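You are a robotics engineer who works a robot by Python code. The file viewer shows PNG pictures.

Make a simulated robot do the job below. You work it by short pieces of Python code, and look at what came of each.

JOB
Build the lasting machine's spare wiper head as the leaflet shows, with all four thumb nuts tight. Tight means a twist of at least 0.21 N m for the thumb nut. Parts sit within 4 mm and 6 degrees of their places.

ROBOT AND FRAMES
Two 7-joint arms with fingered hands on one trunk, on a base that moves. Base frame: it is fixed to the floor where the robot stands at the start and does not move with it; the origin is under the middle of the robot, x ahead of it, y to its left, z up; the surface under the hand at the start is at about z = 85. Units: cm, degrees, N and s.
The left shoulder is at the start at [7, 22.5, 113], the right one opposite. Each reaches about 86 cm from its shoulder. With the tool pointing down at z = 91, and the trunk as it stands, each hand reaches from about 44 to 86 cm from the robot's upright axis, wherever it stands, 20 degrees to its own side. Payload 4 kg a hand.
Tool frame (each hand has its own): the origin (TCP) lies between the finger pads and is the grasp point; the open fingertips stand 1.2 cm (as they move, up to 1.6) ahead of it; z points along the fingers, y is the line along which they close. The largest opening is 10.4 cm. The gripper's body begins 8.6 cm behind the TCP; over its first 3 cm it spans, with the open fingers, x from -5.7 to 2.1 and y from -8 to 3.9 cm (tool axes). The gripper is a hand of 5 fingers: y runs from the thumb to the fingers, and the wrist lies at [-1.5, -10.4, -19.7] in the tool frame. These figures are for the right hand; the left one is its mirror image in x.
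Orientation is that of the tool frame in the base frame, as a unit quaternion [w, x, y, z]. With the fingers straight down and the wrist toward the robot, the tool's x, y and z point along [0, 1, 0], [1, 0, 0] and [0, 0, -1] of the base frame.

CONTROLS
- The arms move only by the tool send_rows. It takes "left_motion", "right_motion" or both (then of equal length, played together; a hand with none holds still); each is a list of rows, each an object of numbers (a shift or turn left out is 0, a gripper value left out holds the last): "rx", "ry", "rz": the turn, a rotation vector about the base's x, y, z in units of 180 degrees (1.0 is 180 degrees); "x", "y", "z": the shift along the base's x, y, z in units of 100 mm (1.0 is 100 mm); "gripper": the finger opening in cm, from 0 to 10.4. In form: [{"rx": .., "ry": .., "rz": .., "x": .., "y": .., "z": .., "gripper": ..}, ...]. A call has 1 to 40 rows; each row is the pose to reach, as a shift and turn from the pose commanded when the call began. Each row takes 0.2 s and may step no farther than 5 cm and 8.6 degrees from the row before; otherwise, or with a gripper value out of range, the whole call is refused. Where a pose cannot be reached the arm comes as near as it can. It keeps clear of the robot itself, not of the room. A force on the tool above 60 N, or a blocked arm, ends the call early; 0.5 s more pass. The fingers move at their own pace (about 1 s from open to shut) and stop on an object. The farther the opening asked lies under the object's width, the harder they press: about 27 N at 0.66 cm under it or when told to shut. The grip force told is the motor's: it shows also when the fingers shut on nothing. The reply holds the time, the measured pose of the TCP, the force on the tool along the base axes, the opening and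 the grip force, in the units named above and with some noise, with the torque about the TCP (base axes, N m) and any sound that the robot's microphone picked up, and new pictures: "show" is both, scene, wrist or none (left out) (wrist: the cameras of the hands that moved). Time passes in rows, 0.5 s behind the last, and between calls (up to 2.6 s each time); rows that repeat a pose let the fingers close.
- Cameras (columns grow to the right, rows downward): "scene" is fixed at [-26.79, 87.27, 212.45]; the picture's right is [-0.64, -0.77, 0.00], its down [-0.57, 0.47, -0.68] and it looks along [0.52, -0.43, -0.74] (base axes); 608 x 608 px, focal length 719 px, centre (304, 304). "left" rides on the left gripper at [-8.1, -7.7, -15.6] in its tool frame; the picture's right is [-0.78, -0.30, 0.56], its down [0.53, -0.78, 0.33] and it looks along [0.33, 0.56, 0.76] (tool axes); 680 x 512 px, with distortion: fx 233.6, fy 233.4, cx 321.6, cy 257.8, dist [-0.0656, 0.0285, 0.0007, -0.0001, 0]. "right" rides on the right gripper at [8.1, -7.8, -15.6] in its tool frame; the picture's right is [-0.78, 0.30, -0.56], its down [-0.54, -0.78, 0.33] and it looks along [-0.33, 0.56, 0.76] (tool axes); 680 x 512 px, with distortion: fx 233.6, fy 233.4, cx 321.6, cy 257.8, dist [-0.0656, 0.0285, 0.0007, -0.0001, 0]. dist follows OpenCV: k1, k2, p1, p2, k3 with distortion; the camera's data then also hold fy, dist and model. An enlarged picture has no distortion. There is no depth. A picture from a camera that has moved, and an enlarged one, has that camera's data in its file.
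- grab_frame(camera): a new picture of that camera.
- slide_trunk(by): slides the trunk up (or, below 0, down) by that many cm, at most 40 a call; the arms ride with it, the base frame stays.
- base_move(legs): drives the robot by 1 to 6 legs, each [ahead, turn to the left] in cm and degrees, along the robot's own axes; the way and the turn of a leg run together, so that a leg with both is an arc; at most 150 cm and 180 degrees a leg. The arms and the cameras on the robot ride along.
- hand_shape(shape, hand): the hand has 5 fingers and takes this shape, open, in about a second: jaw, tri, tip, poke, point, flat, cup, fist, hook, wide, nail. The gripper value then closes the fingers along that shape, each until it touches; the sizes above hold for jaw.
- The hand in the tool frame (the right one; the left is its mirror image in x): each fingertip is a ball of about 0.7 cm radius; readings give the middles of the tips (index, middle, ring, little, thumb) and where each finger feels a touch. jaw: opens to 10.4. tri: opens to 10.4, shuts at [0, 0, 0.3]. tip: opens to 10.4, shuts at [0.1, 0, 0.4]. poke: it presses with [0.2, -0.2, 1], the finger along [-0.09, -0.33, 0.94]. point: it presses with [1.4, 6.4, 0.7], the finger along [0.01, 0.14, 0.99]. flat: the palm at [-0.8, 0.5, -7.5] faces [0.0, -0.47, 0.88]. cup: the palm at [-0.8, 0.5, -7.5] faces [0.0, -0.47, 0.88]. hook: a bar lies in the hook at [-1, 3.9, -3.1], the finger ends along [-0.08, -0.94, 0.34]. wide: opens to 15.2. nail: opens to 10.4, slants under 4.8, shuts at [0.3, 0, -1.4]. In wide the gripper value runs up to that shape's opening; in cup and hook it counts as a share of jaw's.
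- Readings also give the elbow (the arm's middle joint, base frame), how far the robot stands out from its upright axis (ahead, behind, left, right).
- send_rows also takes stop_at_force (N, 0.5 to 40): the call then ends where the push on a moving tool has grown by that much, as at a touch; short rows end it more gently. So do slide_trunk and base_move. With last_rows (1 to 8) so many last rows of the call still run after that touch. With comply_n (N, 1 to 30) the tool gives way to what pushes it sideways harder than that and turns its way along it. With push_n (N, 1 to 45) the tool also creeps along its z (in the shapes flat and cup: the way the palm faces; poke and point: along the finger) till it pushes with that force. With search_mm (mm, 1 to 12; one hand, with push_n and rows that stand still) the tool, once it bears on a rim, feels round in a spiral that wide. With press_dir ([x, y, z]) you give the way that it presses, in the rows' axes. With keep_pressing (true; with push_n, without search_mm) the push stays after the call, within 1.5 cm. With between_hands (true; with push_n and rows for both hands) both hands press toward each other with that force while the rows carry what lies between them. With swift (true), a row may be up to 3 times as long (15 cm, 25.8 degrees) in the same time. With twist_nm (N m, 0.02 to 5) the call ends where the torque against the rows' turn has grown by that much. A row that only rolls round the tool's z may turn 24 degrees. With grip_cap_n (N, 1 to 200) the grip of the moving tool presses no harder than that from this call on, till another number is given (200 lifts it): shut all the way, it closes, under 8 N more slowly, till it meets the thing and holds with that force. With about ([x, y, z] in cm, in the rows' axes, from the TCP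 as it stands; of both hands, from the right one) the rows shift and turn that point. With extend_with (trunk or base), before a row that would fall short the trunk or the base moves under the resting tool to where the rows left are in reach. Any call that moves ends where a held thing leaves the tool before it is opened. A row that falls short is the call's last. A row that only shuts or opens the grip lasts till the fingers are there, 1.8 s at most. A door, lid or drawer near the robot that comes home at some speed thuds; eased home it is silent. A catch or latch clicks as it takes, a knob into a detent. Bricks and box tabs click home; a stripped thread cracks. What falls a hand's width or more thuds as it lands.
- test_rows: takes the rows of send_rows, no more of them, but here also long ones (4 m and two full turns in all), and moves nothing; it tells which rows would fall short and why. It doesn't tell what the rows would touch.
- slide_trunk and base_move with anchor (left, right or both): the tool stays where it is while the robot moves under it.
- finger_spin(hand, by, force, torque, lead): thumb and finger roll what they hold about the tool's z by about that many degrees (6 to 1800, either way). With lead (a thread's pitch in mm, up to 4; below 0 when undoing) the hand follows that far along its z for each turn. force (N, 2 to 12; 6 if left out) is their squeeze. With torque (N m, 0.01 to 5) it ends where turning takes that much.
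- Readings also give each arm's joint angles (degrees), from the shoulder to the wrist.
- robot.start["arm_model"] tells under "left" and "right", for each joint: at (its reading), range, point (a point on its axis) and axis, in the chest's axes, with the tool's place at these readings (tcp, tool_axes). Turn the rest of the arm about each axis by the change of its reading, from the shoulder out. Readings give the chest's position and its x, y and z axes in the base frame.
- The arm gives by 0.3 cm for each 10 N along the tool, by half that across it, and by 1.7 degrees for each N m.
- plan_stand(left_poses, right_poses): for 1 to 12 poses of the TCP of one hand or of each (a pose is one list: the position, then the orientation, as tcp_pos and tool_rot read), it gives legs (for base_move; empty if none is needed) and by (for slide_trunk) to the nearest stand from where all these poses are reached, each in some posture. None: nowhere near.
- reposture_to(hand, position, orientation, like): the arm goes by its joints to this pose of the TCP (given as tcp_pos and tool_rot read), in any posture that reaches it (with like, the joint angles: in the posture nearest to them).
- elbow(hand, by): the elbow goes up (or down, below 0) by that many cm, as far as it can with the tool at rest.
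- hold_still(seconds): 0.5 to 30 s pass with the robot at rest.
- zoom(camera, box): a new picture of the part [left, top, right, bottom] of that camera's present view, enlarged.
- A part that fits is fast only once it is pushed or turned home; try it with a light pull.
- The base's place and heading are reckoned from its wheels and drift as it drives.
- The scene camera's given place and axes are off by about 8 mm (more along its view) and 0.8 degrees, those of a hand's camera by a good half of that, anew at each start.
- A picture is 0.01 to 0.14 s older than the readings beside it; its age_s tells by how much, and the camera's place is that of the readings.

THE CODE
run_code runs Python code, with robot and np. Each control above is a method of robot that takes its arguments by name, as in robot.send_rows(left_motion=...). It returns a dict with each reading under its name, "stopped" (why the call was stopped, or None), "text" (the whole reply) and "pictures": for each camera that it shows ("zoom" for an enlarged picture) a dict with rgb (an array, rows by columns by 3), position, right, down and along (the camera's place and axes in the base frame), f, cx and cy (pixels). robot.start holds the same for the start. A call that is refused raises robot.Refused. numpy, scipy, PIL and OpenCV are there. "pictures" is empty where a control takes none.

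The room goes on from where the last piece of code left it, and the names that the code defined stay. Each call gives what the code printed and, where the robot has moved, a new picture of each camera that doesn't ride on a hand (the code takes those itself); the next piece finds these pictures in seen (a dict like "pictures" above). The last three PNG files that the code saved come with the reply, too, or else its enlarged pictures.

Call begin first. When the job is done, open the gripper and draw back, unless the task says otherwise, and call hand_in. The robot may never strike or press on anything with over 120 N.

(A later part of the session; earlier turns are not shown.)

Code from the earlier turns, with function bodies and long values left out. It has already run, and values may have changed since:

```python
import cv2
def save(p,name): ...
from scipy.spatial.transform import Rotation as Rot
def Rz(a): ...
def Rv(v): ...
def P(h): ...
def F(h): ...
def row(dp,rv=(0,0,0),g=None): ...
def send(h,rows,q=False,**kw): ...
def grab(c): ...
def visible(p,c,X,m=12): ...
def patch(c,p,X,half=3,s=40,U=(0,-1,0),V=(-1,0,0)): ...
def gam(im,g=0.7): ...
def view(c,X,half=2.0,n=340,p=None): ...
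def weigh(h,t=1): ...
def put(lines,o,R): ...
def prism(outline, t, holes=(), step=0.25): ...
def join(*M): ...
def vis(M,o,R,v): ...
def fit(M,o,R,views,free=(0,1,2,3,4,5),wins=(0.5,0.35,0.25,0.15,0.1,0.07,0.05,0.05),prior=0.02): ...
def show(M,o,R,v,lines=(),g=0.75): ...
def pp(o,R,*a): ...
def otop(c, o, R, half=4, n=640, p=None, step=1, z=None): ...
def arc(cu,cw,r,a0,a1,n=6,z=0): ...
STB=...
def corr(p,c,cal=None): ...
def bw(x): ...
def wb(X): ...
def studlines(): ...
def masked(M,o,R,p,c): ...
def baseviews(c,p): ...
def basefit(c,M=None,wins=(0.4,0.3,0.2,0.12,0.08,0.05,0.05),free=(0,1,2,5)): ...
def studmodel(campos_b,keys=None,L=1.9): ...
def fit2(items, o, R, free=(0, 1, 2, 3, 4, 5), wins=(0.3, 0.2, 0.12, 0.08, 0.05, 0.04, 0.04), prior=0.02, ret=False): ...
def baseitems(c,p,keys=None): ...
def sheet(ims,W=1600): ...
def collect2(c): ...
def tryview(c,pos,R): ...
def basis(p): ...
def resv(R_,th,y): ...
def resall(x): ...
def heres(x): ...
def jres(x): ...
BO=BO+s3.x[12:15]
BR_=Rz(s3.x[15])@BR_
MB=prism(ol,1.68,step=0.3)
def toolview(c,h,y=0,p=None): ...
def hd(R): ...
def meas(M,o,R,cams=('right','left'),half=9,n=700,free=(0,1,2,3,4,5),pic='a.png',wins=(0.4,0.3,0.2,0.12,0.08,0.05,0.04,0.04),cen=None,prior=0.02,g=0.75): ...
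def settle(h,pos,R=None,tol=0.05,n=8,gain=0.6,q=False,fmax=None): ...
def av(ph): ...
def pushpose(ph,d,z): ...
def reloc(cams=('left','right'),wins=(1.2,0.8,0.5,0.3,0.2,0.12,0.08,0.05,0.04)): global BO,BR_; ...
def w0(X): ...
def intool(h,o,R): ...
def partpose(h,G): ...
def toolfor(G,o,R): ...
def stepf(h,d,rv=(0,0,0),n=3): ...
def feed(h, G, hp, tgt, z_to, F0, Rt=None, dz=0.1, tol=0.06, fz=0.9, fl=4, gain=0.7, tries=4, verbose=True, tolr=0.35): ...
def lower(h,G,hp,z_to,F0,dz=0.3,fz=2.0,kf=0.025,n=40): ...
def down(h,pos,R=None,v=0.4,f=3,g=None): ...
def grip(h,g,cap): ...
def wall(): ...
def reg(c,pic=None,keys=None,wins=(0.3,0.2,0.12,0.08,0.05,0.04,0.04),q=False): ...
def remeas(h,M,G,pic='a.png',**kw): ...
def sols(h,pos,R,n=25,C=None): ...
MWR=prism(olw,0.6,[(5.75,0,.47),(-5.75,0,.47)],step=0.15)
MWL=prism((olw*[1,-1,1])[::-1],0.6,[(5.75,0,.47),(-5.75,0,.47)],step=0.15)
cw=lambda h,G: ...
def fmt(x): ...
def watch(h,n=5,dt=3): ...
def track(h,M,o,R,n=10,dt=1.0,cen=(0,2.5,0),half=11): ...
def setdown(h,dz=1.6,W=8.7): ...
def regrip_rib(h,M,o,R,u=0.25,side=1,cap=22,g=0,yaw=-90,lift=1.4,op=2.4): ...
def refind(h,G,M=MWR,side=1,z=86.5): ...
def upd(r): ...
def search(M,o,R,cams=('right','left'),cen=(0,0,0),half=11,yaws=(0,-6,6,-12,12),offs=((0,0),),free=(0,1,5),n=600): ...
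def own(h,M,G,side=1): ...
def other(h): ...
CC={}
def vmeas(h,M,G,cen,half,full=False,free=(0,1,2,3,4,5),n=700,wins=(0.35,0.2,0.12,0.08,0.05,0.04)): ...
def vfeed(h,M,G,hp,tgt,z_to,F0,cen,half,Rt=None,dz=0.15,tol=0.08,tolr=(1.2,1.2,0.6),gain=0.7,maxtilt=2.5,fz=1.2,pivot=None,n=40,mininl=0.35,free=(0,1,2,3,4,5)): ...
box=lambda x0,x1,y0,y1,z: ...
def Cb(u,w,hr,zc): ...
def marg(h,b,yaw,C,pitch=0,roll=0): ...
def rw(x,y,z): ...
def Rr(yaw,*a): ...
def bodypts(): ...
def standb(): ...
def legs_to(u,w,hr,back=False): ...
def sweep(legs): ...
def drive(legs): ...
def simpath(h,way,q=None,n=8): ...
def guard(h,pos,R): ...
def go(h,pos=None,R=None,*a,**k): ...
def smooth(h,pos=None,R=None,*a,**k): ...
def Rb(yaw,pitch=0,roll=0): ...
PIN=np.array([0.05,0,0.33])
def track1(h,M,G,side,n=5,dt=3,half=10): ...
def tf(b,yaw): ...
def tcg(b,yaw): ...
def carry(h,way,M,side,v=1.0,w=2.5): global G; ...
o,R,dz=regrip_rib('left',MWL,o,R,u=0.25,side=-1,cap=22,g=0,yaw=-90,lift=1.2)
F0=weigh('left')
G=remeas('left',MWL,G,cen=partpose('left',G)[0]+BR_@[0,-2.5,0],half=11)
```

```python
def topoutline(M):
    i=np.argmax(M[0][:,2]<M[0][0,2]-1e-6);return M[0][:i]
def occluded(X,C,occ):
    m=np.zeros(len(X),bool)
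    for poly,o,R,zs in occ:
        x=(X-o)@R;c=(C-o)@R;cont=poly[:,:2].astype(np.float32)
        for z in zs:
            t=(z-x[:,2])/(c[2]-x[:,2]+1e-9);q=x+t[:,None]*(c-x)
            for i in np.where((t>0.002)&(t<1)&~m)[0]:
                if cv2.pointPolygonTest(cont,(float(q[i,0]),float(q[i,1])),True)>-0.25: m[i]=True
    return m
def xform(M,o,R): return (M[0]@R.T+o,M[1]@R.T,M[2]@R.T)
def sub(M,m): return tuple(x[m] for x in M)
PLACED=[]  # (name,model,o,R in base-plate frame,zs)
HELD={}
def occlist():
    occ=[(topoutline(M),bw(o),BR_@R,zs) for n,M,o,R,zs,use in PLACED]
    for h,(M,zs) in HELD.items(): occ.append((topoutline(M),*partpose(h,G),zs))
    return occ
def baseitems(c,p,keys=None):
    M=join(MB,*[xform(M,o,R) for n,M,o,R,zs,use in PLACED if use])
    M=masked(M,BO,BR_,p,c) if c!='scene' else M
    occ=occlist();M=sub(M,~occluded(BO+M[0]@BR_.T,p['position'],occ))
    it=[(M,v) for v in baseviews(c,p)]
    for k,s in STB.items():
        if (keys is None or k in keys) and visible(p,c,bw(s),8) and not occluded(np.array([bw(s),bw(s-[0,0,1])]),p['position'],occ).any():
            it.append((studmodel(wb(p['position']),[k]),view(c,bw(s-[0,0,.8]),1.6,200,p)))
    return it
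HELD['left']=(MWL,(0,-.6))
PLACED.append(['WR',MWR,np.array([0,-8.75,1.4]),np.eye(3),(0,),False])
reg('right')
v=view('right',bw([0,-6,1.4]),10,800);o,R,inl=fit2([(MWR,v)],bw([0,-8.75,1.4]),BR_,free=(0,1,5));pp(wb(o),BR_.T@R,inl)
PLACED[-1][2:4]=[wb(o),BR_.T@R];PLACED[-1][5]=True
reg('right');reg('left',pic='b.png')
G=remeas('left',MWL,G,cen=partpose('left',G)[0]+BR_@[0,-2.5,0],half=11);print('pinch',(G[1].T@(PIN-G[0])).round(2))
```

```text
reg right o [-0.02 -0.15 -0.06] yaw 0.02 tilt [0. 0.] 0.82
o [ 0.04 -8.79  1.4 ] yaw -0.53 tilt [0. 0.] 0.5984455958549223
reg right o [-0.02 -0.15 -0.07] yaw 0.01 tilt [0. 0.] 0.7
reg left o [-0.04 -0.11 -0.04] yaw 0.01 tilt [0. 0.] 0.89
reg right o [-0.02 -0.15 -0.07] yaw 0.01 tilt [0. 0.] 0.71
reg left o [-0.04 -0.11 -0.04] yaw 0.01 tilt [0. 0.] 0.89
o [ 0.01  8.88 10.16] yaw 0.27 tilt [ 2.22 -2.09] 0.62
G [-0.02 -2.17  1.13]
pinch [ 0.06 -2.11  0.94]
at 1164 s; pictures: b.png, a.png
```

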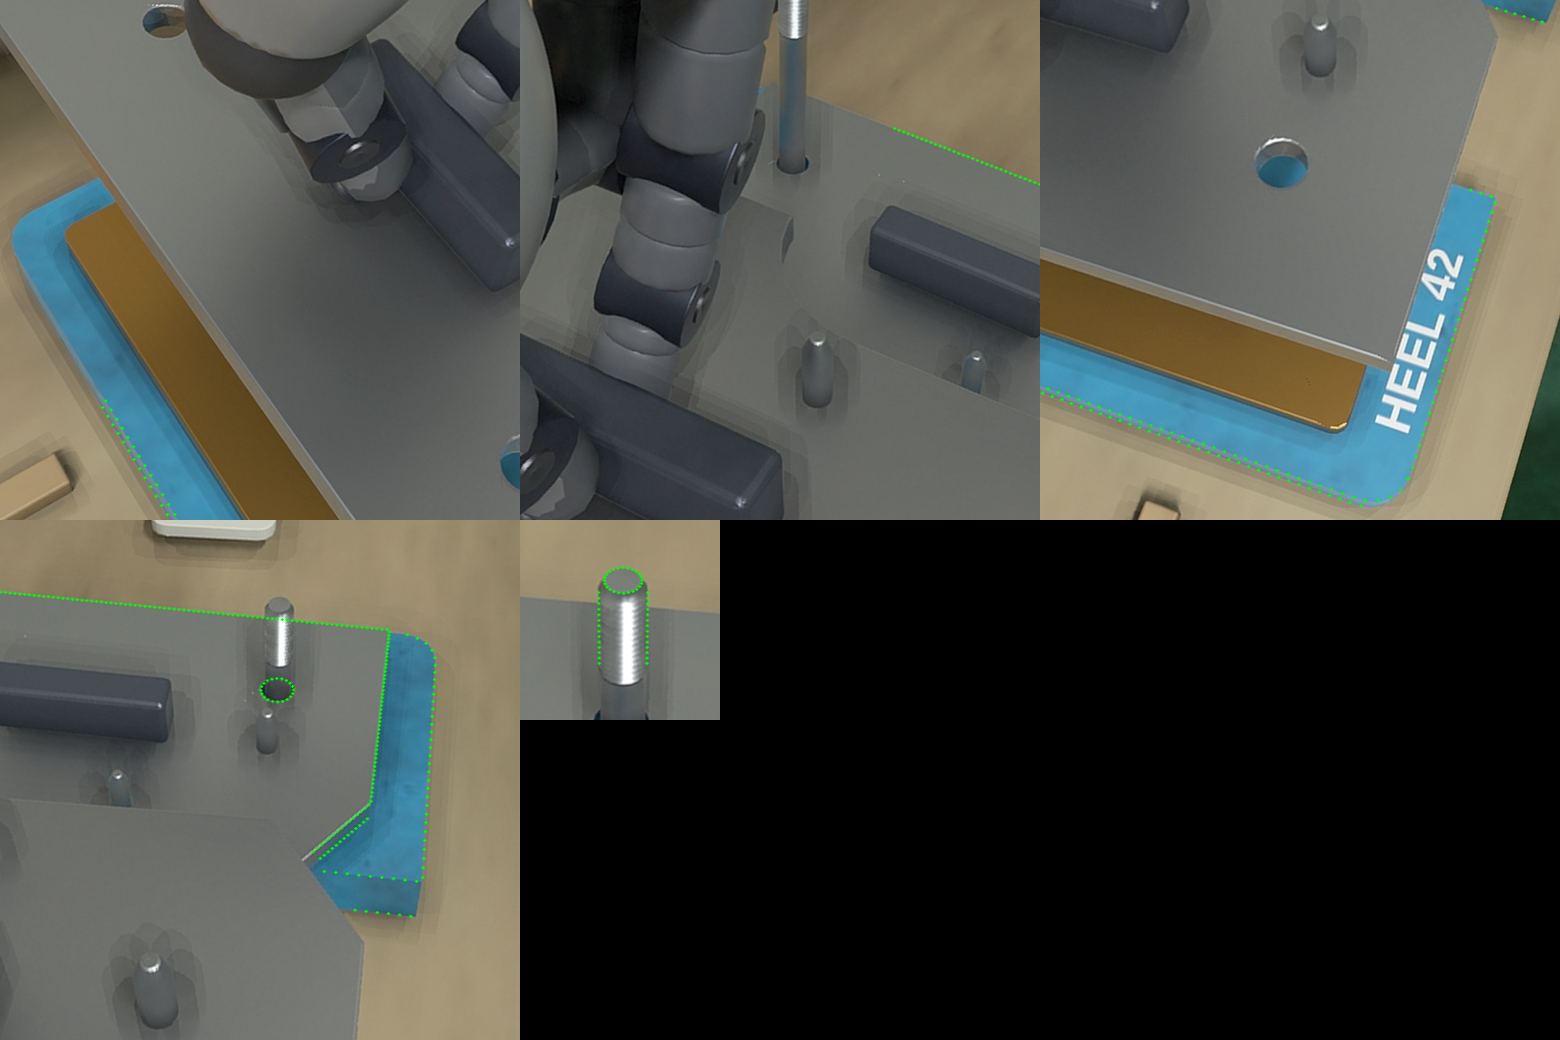

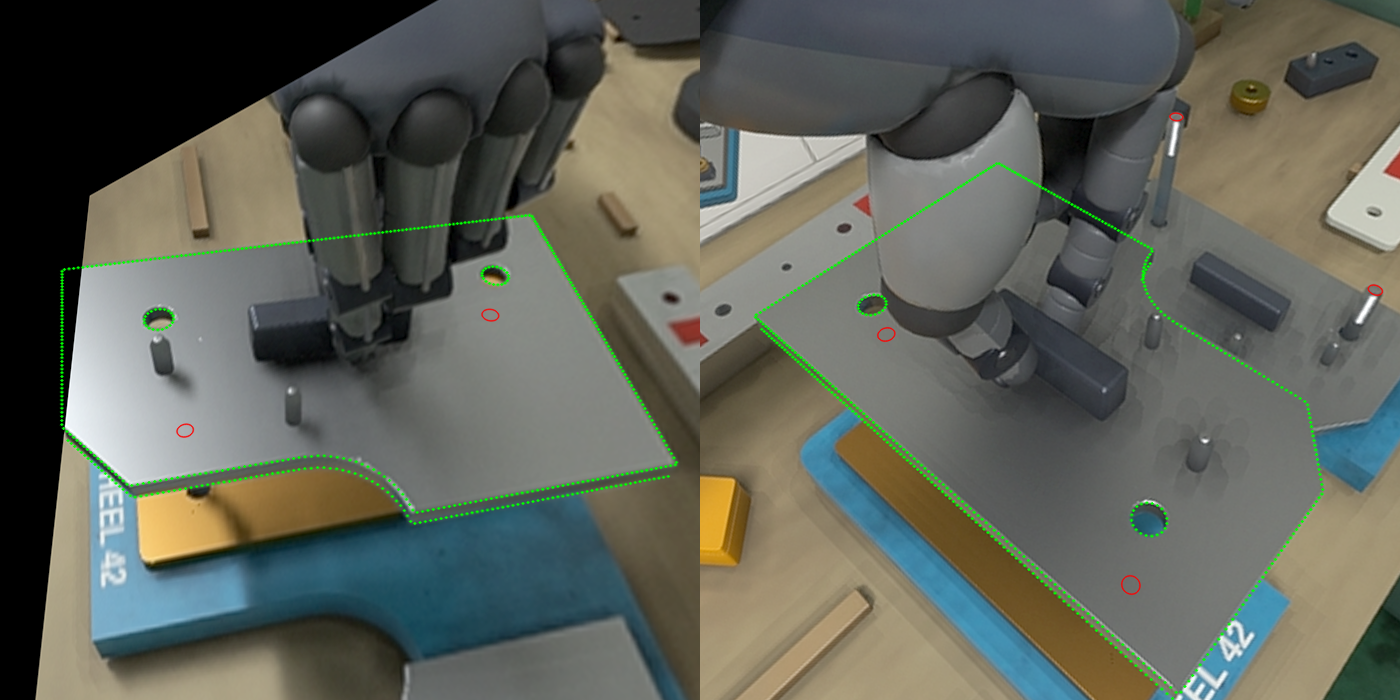

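```python
CC.clear()
res,G=vfeed('left',MWL,G,[5.75,0,-.6],[5.75,8.75],8.55,F0,[0,-2.5,0],11,Rt=BR_,dz=.5)
```

```text
(-0.02 0.18 z9.35 y0.3 t2.2,-2.1 i0.62|0.0 0.0 0.0) (0.04 0.02 z9.39 y-0.3 t1.4,-1.2 i0.57|0.1 0.1 0.0) (-0.11 0.05 z9.29 y-0.2 t0.5,-0.7 i0.58|-0.2 -0.1 -0.4) (0.07 0.09 z9.25 y-0.2 t0.1,-0.9 i0.61|-0.0 0.0 0.1) (0.09 -0.01 z8.85 y-0.3 t-0.1,-0.5 i0.61|-0.0 -0.2 -0.2) (0.04 0.04 z8.76 y-0.2 t0.4,-0.6 i0.66|-0.0 0.2 0.4) (0.01 -0.05 z8.70 y-0.3 t0.1,-0.7 i0.56|-0.3 0.0 0.5) (0.02 -0.01 z8.46 y-0.4 t0.4,-0.5 i0.55|-0.3 0.5 -0.0) 
 done
at 1169 s; pictures: scene, a.png
```

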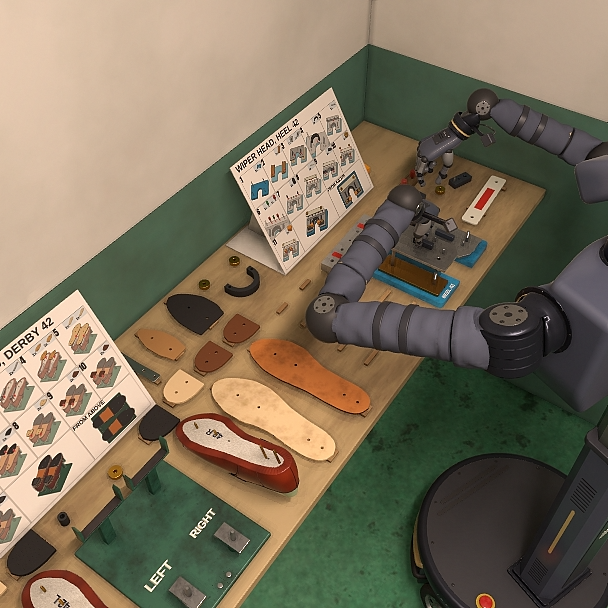

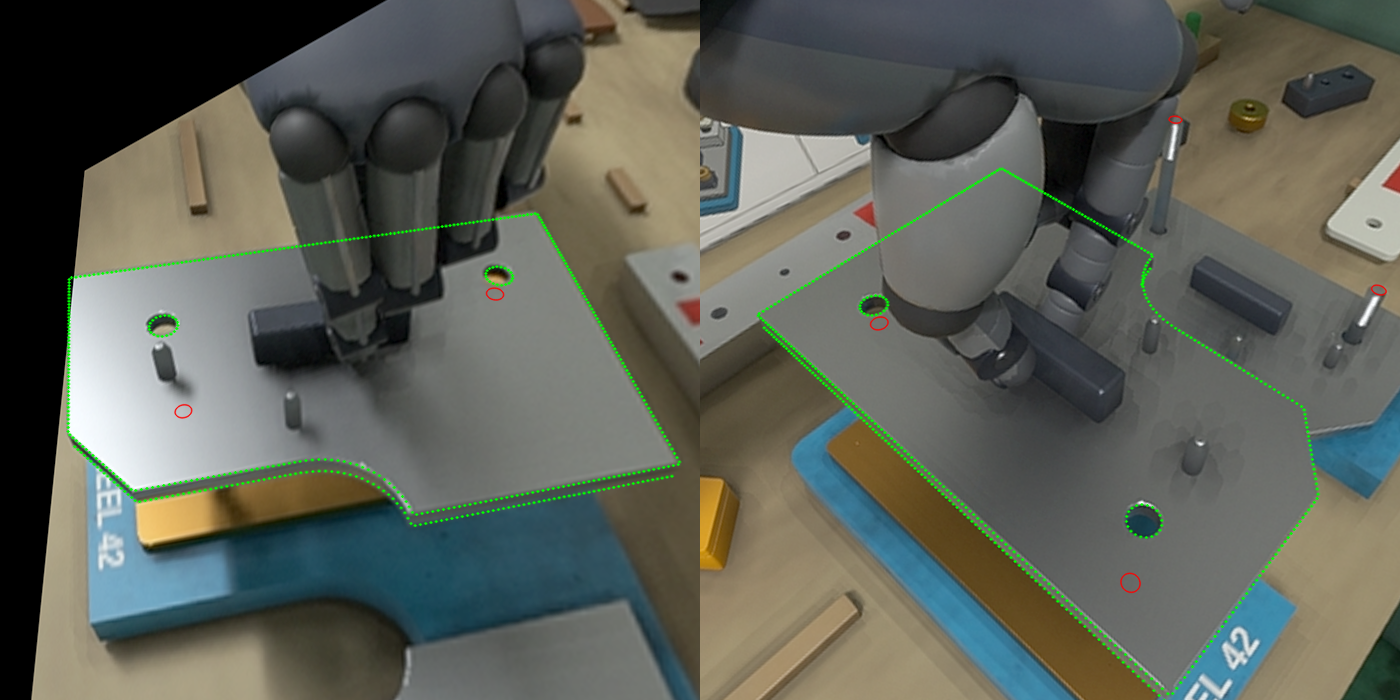

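```python
res,G=vfeed('left',MWL,G,[5.75,0,-.6],[5.75,8.75],7.4,F0,[0,-2.5,0],11,dz=.15,tol=.07)
```

```text
(0.03 -0.01 z8.46 y-0.4 t0.4,-0.3 i0.56|0.0 0.0 0.0) (0.02 -0.09 z8.32 y-0.4 t0.5,-0.4 i0.58|0.1 -0.0 0.2) (-0.09 0.07 z8.27 y-0.3 t0.5,-0.6 i0.59|-0.1 0.2 0.4) (0.05 0.08 z8.25 y-0.2 t0.6,-0.6 i0.57|0.2 0.2 0.6) (-0.08 0.01 z8.21 y-0.3 t0.0,-0.7 i0.58|-0.1 -0.1 0.2) (0.01 -0.01 z8.14 y0.4 t0.5,-0.5 i0.58|-0.2 0.1 -0.2) (0.08 0.05 z8.12 y1.0 t-0.5,-0.4 i0.62|0.1 -0.1 0.3) (-0.03 0.15 z8.10 y1.3 t-0.0,-1.0 i0.60|0.4 -0.0 0.2) (0.03 -0.04 z8.00 y0.7 t0.8,-1.2 i0.54|0.1 0.4 -0.2) (-0.03 -0.00 z7.78 y0.7 t0.6,-1.1 i0.61|-0.5 0.3 0.1) (0.03 -0.09 z7.70 y0.8 t0.7,-0.9 i0.60|0.4 -0.3 -0.1) (0.00 -0.08 z7.67 y0.9 t0.7,-1.0 i0.58|-0.1 0.5 0.3) (-0.04 0.03 z7.54 y0.8 t0.5,-1.8 i0.56|-0.1 0.1 0.4) (-0.00 0.12 z7.35 y0.9 t0.5,-1.5 i0.56|0.2 0.2 -0.4) (0.02 0.00 z7.29 y0.9 t0.7,-1.2 i0.59|0.1 0.3 -0.0) 
 done
at 1179 s; pictures: scene, a.png
```

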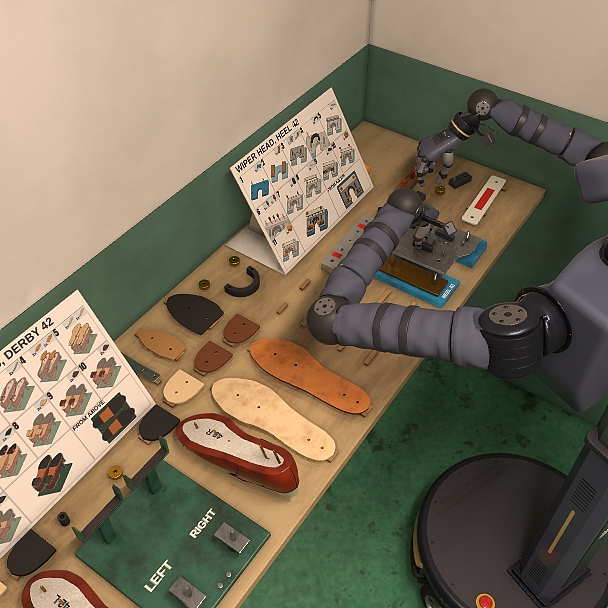

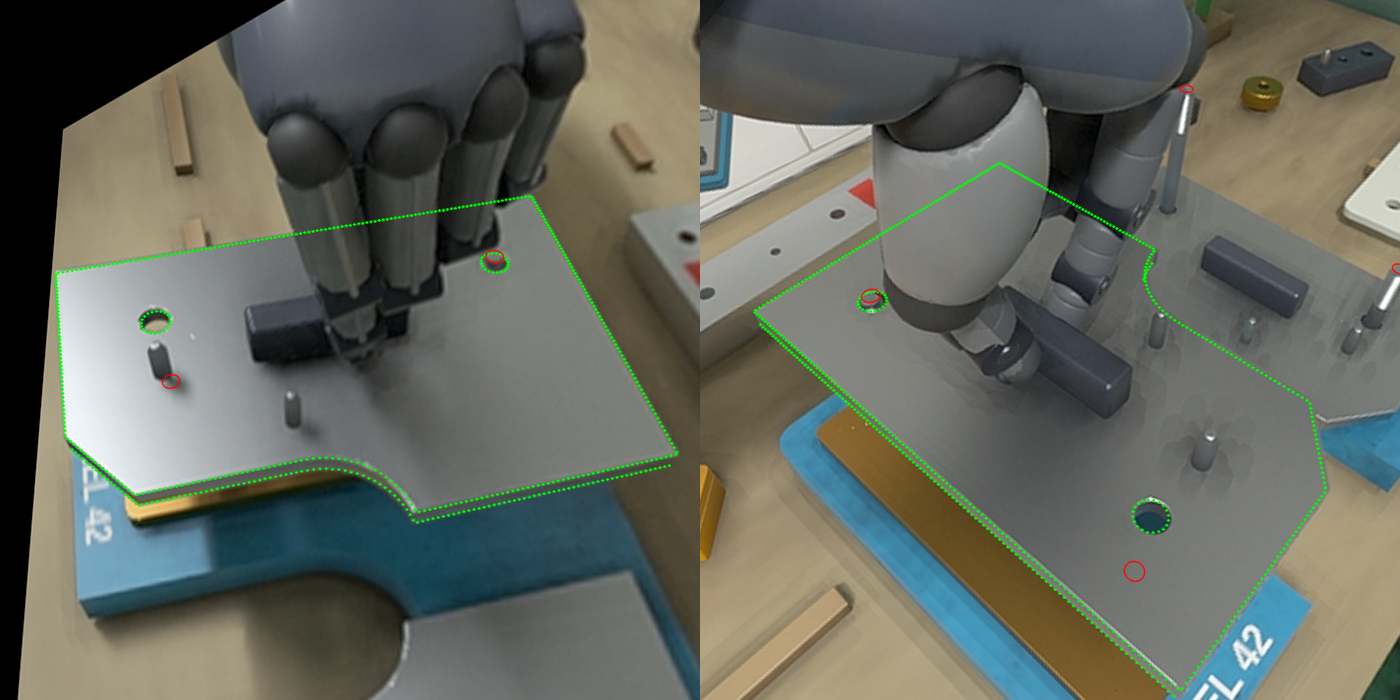

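```python
res,G=vfeed('left',MWL,G,[5.75,0,-.6],[5.75,8.75],5.3,F0,[0,-2.5,0],11,dz=.4,tol=.12,maxtilt=3)
```

```text
(0.02 0.00 z7.29 y0.9 t0.7,-1.2 i0.59|0.0 0.0 0.0) (-0.03 -0.11 z6.97 y0.8 t1.1,-0.8 i0.60|0.1 0.0 -0.1) (-0.05 -0.07 z6.60 y0.9 t0.8,-1.2 i0.60|0.1 -0.1 0.0) (-0.07 -0.08 z6.13 y0.6 t1.2,-1.4 i0.56|0.2 0.6 0.4) (0.03 -0.21 z6.04 y0.8 t0.5,-1.1 i0.56|-0.1 0.5 0.2) (-0.08 -0.08 z5.98 y-0.5 t0.5,-1.9 i0.59|0.2 0.3 -0.0) (0.07 -0.07 z5.41 y-0.9 t1.0,-1.9 i0.55|-0.1 -0.1 0.1) (-0.03 -0.09 z5.26 y-0.9 t1.1,-2.0 i0.54|0.3 -0.2 0.1) 
 done
at 1184 s; pictures: scene, a.png
```

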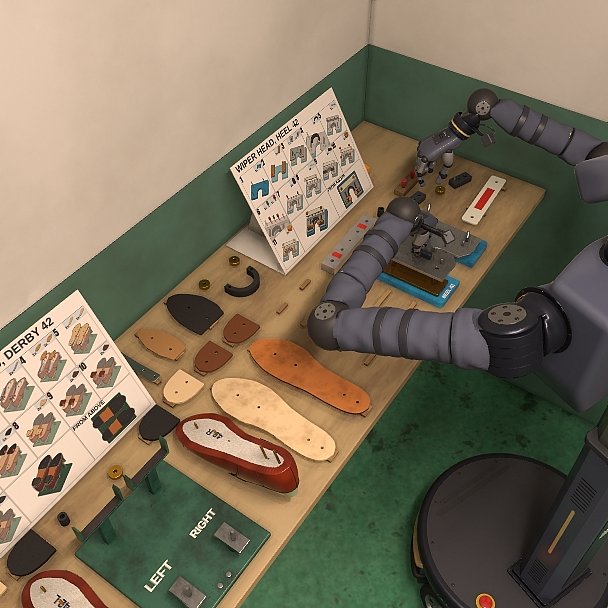

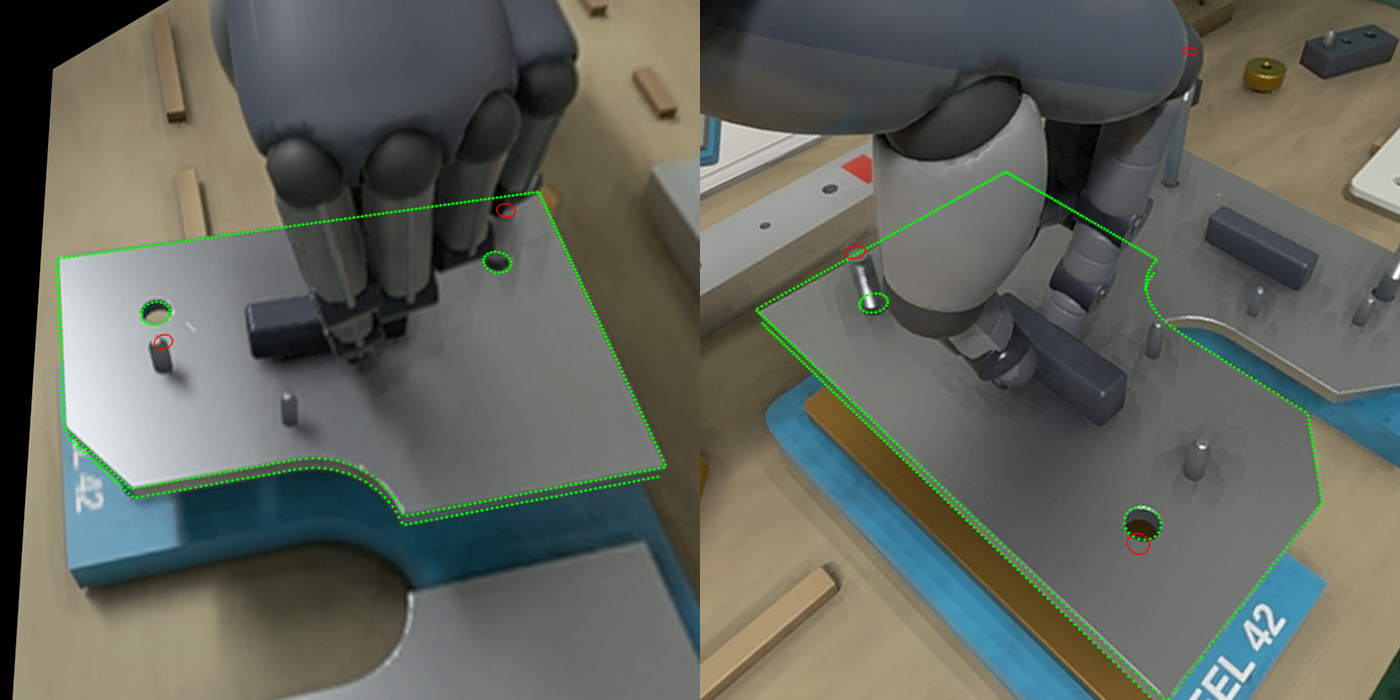

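```python
res,G=vfeed('left',MWL,G,[-5.75,0,-.6],[-5.75,8.75],3.9,F0,[0,-2.5,0],11,dz=.2,tol=.09,pivot=[5.75,0,-.3],maxtilt=3)
```

```text
(-0.06 0.09 z5.49 y-0.8 t0.9,-2.1 i0.54|0.0 0.0 0.0) (0.10 0.01 z5.49 y-0.4 t1.2,-1.5 i0.57|-0.2 0.5 -0.3) (0.03 0.08 z5.16 y-0.4 t1.1,-1.9 i0.54|-0.3 -0.0 0.3) (-0.02 0.04 z5.08 y-0.6 t1.2,-1.7 i0.56|0.2 0.2 -0.2) (-0.16 -0.08 z4.94 y-0.2 t1.2,-1.3 i0.61|-0.2 0.4 -0.0) (-0.05 0.05 z4.89 y-0.8 t1.2,-1.6 i0.58|-0.1 0.4 0.7) (-0.13 0.04 z4.75 y-0.7 t1.3,-1.5 i0.55|0.3 -0.0 0.1) (0.01 -0.02 z4.84 y-0.5 t1.3,-2.4 i0.53|-0.0 -0.2 0.3) (-0.04 0.02 z4.53 y-0.3 t1.1,-2.4 i0.56|0.2 -0.1 0.1) (-0.06 0.07 z4.34 y-0.8 t1.2,-1.8 i0.60|-0.2 0.1 0.1) (-0.03 -0.06 z4.35 y-0.2 t1.4,-2.2 i0.57|-0.1 0.1 -0.0) (0.04 0.11 z4.03 y-0.5 t1.5,-2.6 i0.61|-0.3 0.0 0.0) (0.10 -0.08 z4.23 y0.2 t1.6,-2.6 i0.56|-0.3 0.0 -0.1) (-0.08 -0.07 z4.12 y0.5 t2.0,-2.1 i0.54|0.4 0.1 -0.0) (-0.07 -0.05 z3.91 y0.8 t1.9,-2.2 i0.62|0.1 0.7 -0.3) 
 done
at 1194 s; pictures: scene, a.png
```

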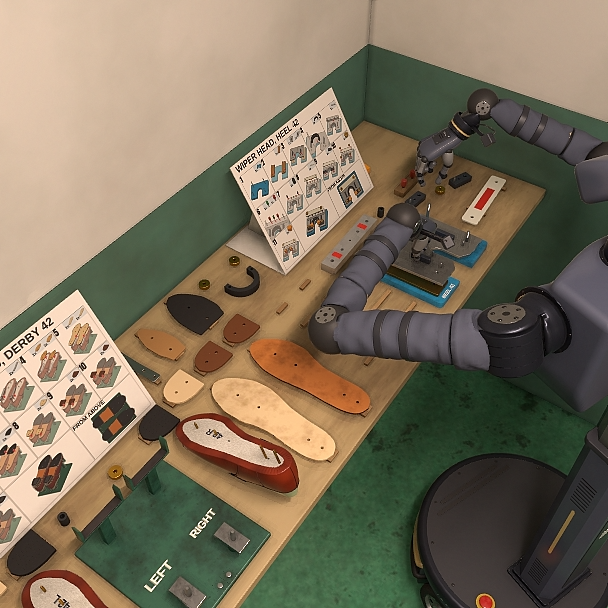

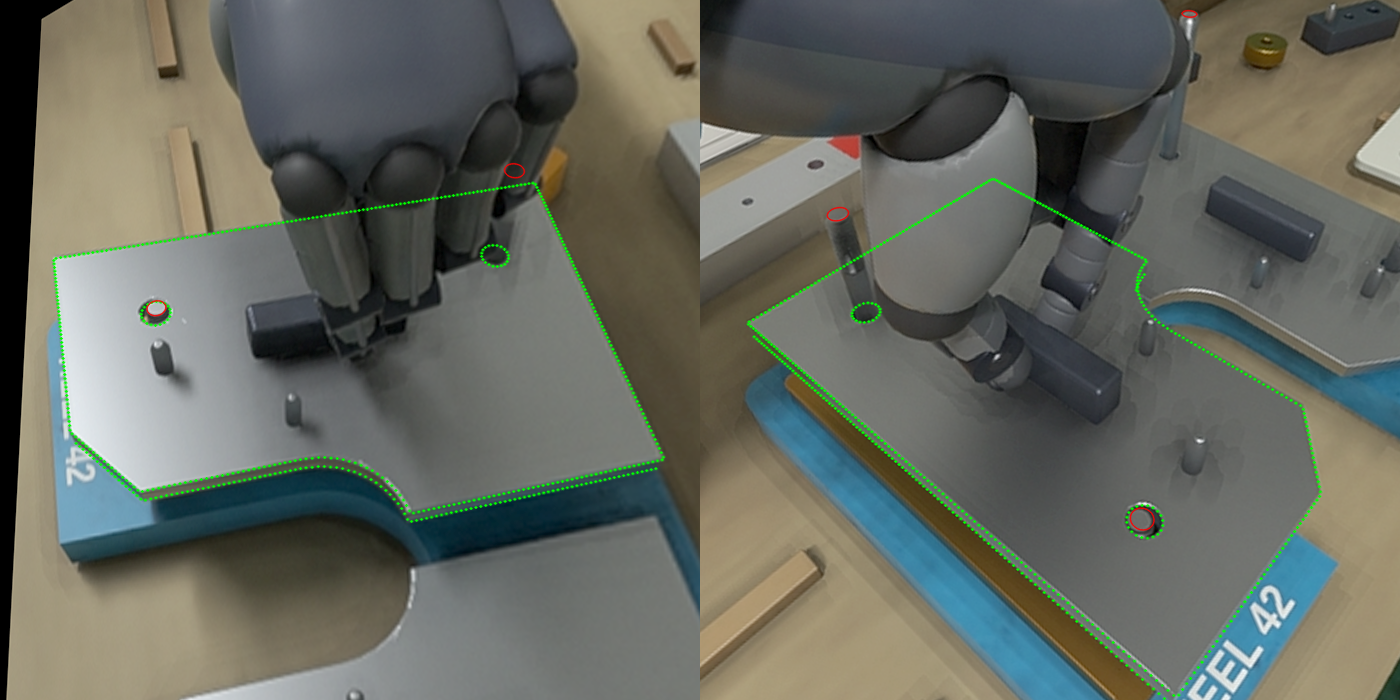

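```python
o,R=partpose('left',G);rv=np.degrees(Rot.from_matrix(BR_@R.T).as_rotvec())*.7;rv[2]=0
stepf('left',(Rv(rv)-np.eye(3))@(P('left')-o)-[0,0,.2],rv)
res=lower('left',G,[0,0,-.6],0.6,F0,dz=.3,fz=5,kf=.04)
G=remeas('left',MWL,G,cen=partpose('left',G)[0]+BR_@[0,-2.5,0],half=11)
```

```text
touch (0.04 8.85 z3.27|0.3 0.1 -0.3) (-0.05 8.79 z3.02|-0.1 -0.2 0.2) (-0.09 8.82 z2.58|-0.0 0.9 0.1) (-0.05 8.97 z2.26|-0.3 -0.0 0.3) (-0.05 8.81 z1.96|-0.1 0.7 0.0) (-0.01 8.98 z1.70|-0.1 -0.2 -0.1) (-0.06 8.94 z1.38|0.5 -0.2 0.1) (0.06 8.80 z1.27|0.5 0.1 0.2) (-0.02 8.95 z0.79|-0.5 0.2 0.5) (-0.06 8.95 z0.74|0.0 0.6 2.7) (-0.06 8.90 z0.73|-0.7 0.8 5.2)
reg right o [-0.04 -0.12  0.03] yaw 0.00 tilt [0. 0.] 0.72
reg left o [-0.04 -0.16  0.05] yaw -0.08 tilt [0. 0.] 0.76
o [-0.05  8.8   1.37] yaw 0.45 tilt [-0.14 -0.03] 0.61
G [-0.17 -2.23  1.07]
at 1203 s; pictures: scene, a.png
```

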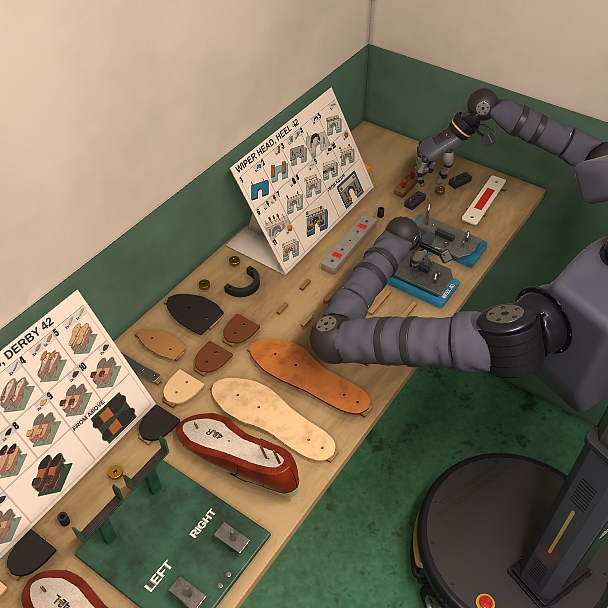

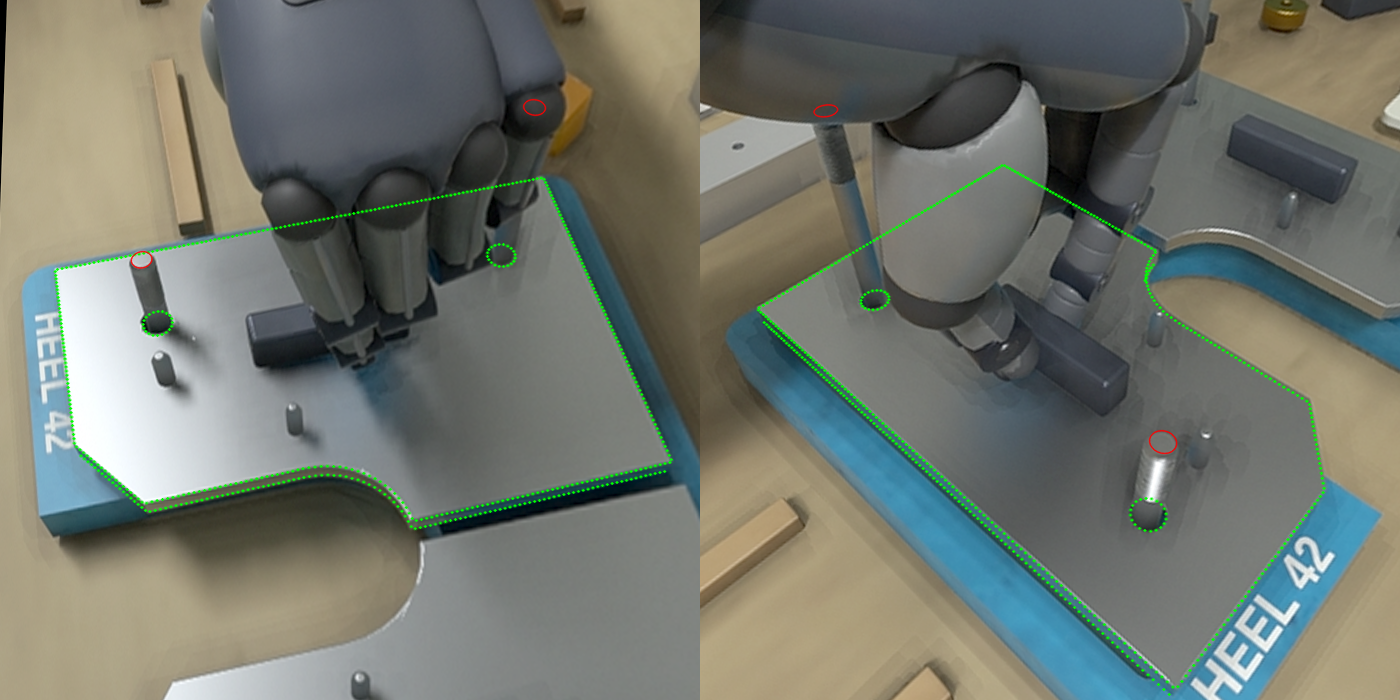

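```python
send('left',[row([0,0,0],g=2.4)]*3,q=True);print(F('left'))
HELD.clear()
down('left',P('left')+[0,0,2.5],v=.5)
go('left',P('left')+[0,0,8],fine=False)
PLACED.append(['WL',MWL,np.array([-.05,8.8,1.4]),Rz(.45),(0,),False]);PLACED[0][5]=False
reg('left');reg('right')
for k,(n,M,ob,Rb_,zs,use) in enumerate(PLACED):
    o,R,vs=meas(M,bw(ob),BR_@Rb_,cen=bw([0,0,1.4]),half=14,n=780,free=(0,1,5),pic='a.png')
    PLACED[k][2:4]=[wb(o),BR_.T@R];PLACED[k][5]=True
    s=1 if n=='WR' else -1
    print(n,'pinA',wb(o+R@[-2.25,4.75*s,0]).round(2),'pinB',wb(o+R@[-5.75,2.1*s,0]).round(2))
```

```text
[ 0.5  0.  -0.8]
L t1207 p [ 52.02 -13.51  92.06] yaw -73.4 z [ 0.105 -0.057 -0.993] F [-0.1, -0.4, -0.4] T [-0.04, 0.03, 0.05] gap 2.76 gf 0.0 stop: None
L t1209 p [ 52.05 -13.63  99.87] yaw -73.4 z [ 0.105 -0.057 -0.993] F [0.2, -0.5, 0.3] T [0.01, 0.02, -0.01] gap 2.76 gf 0.0 stop: None
reg left o [ 0.04 -0.16 -0.11] yaw -0.03 tilt [0. 0.] 0.94
reg right o [-0.03 -0.12  0.03] yaw 0.04 tilt [0. 0.] 0.81
o [ 0.02 -8.77  1.4 ] yaw -0.78 tilt [0. 0.] 0.52
WR pinA [-2.17 -3.99  1.4 ] pinB [-5.7  -6.59  1.4 ]
o [-0.01  8.78  1.4 ] yaw 0.46 tilt [0. 0.] 0.47
WL pinA [-2.22  4.01  1.4 ] pinB [-5.74  6.64  1.4 ]
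at 1209 s; pictures: scene, a.png
```

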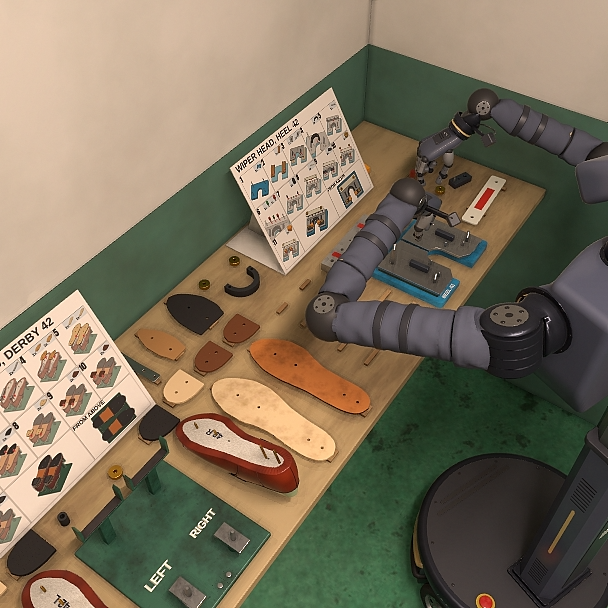

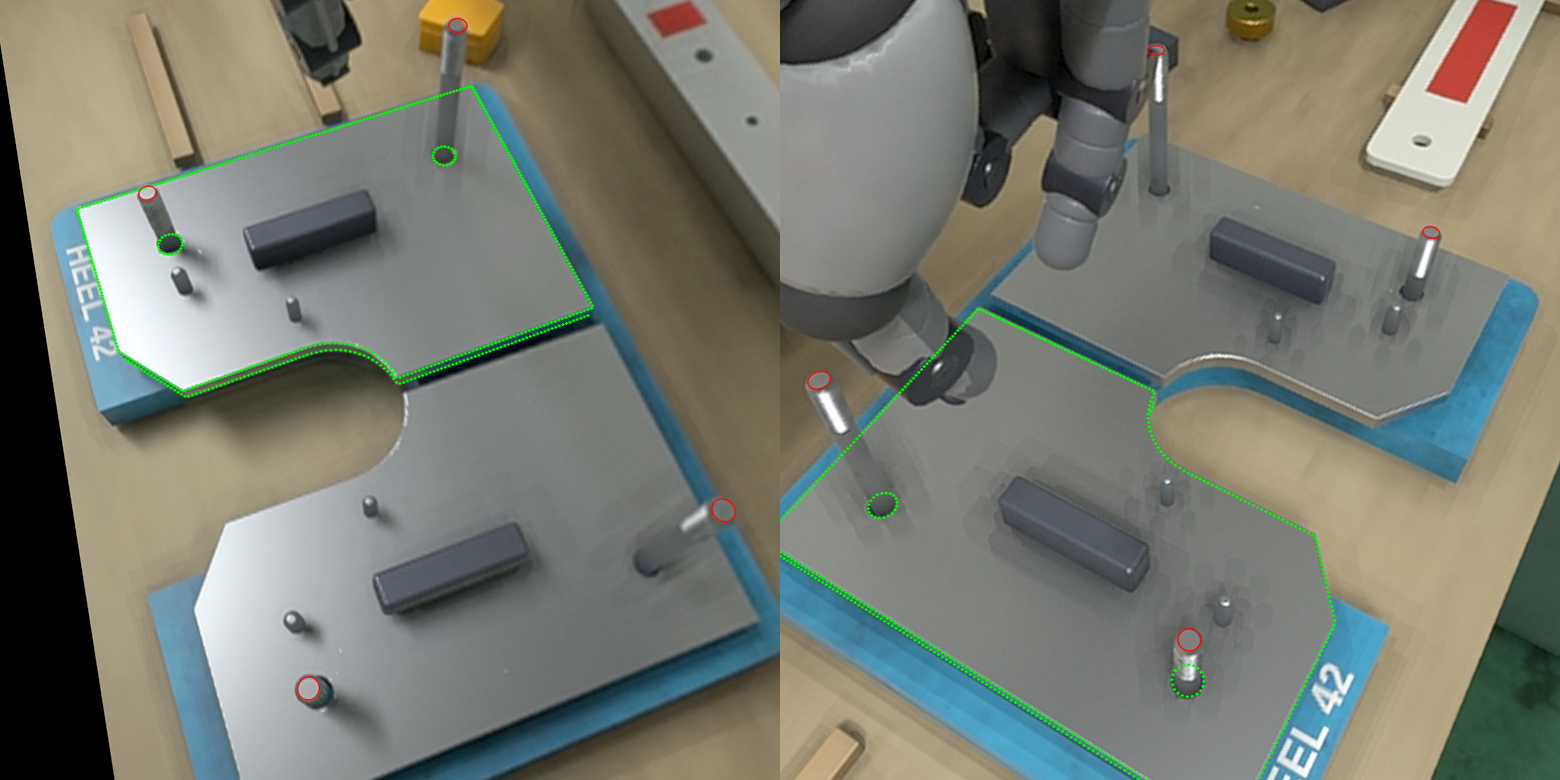

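```python
go('left',bw([6,14,19]),Rb(-40),fine=False)
def leaf(c,wc,hc,half,n=1000):
    up=BR_@np.array([.475,0,.88]);o=bw([26,wc,-2])+up*hc
    im,zz=patch(c,grab(c),o,half,n/2/half,-BR_[:,1],-up);return gam(im)
save(leaf('left',3.5,14,22,1400),'a.png')
```

```text
L t1211 p [ 55.72  -4.65 106.42] yaw -24.1 z [-0.002 -0.001 -1.   ] F [1.1, -0.3, -0.7] T [0.03, -0.01, -0.01] gap 2.76 gf 0.0 stop: None
at 1211 s; pictures: scene, a.png
```

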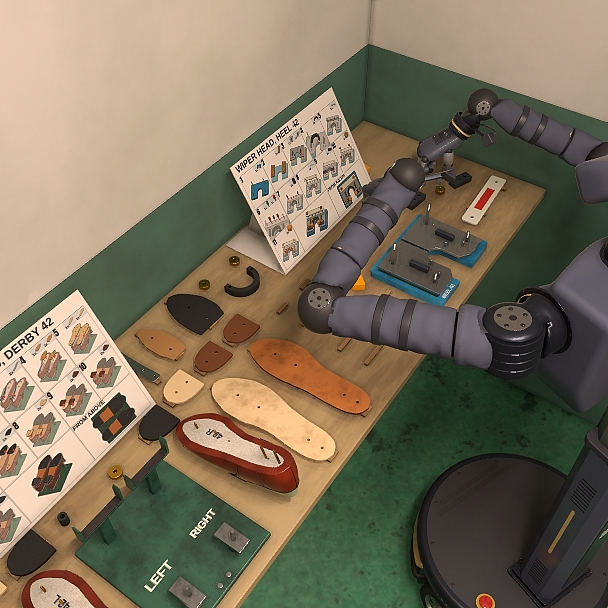

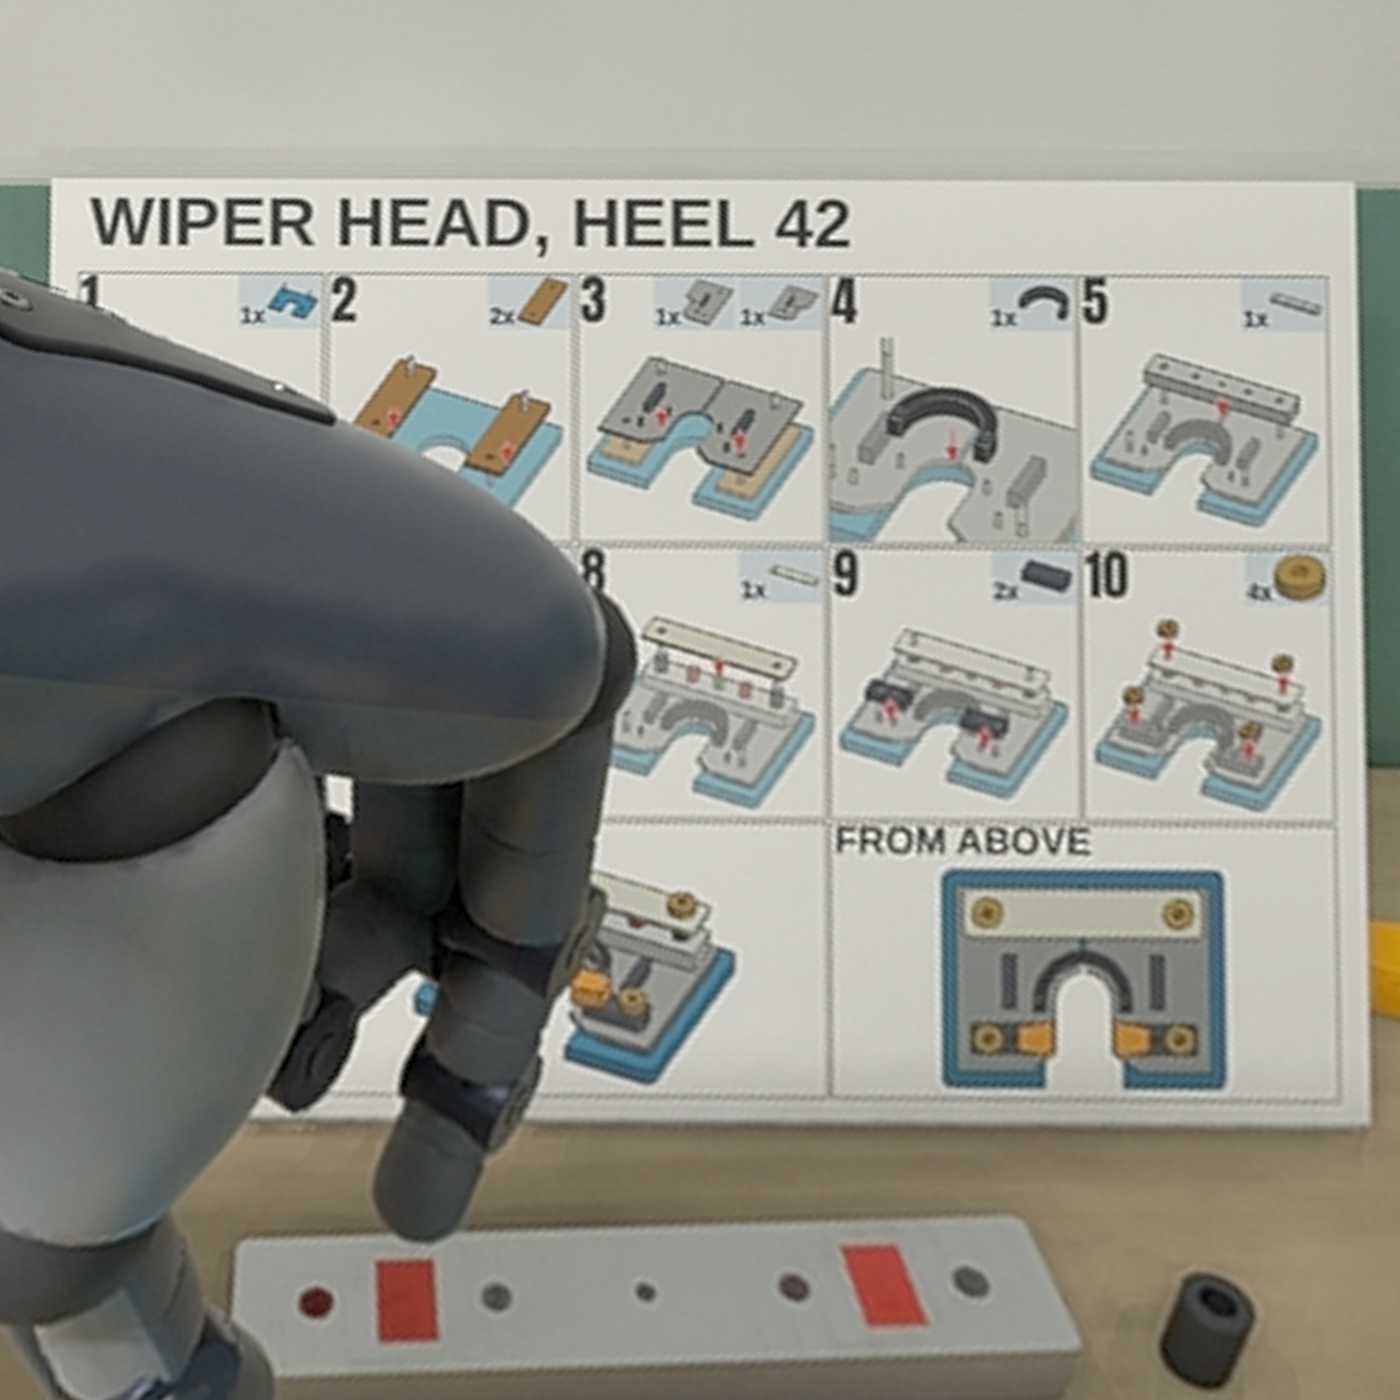

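```python
go('left',bw([20,36,14]),Rb(-10),fine=False)
go('left',bw([29,40,8]),Rb(0),fine=False)
pA=grab('left');vA=view('left',bw([34,33,-1]),8,700)
imA=otop('left',bw([34,33,-0.2]),BR_,half=8,n=700,z=[34,33,0])
save(np.hstack([gam(vA['rgb']),imA]),'a.png');save(pA,'l.png')
```

```text
L t1214 p [ 63.05  20.35 101.01] yaw 5.8 z [ 0.001 -0.001 -1.   ] F [-0.2, 0.5, -0.1] T [0.0, 0.0, 0.03] gap 2.76 gf 0.0 stop: None
L t1215 p [70.7  26.57 95.23] yaw 16.0 z [-0.006 -0.001 -1.   ] F [-0.3, -0.6, -0.2] T [0.02, 0.02, -0.01] gap 2.76 gf 0.1 stop: None
at 1215 s; pictures: scene, a.png, l.png
```

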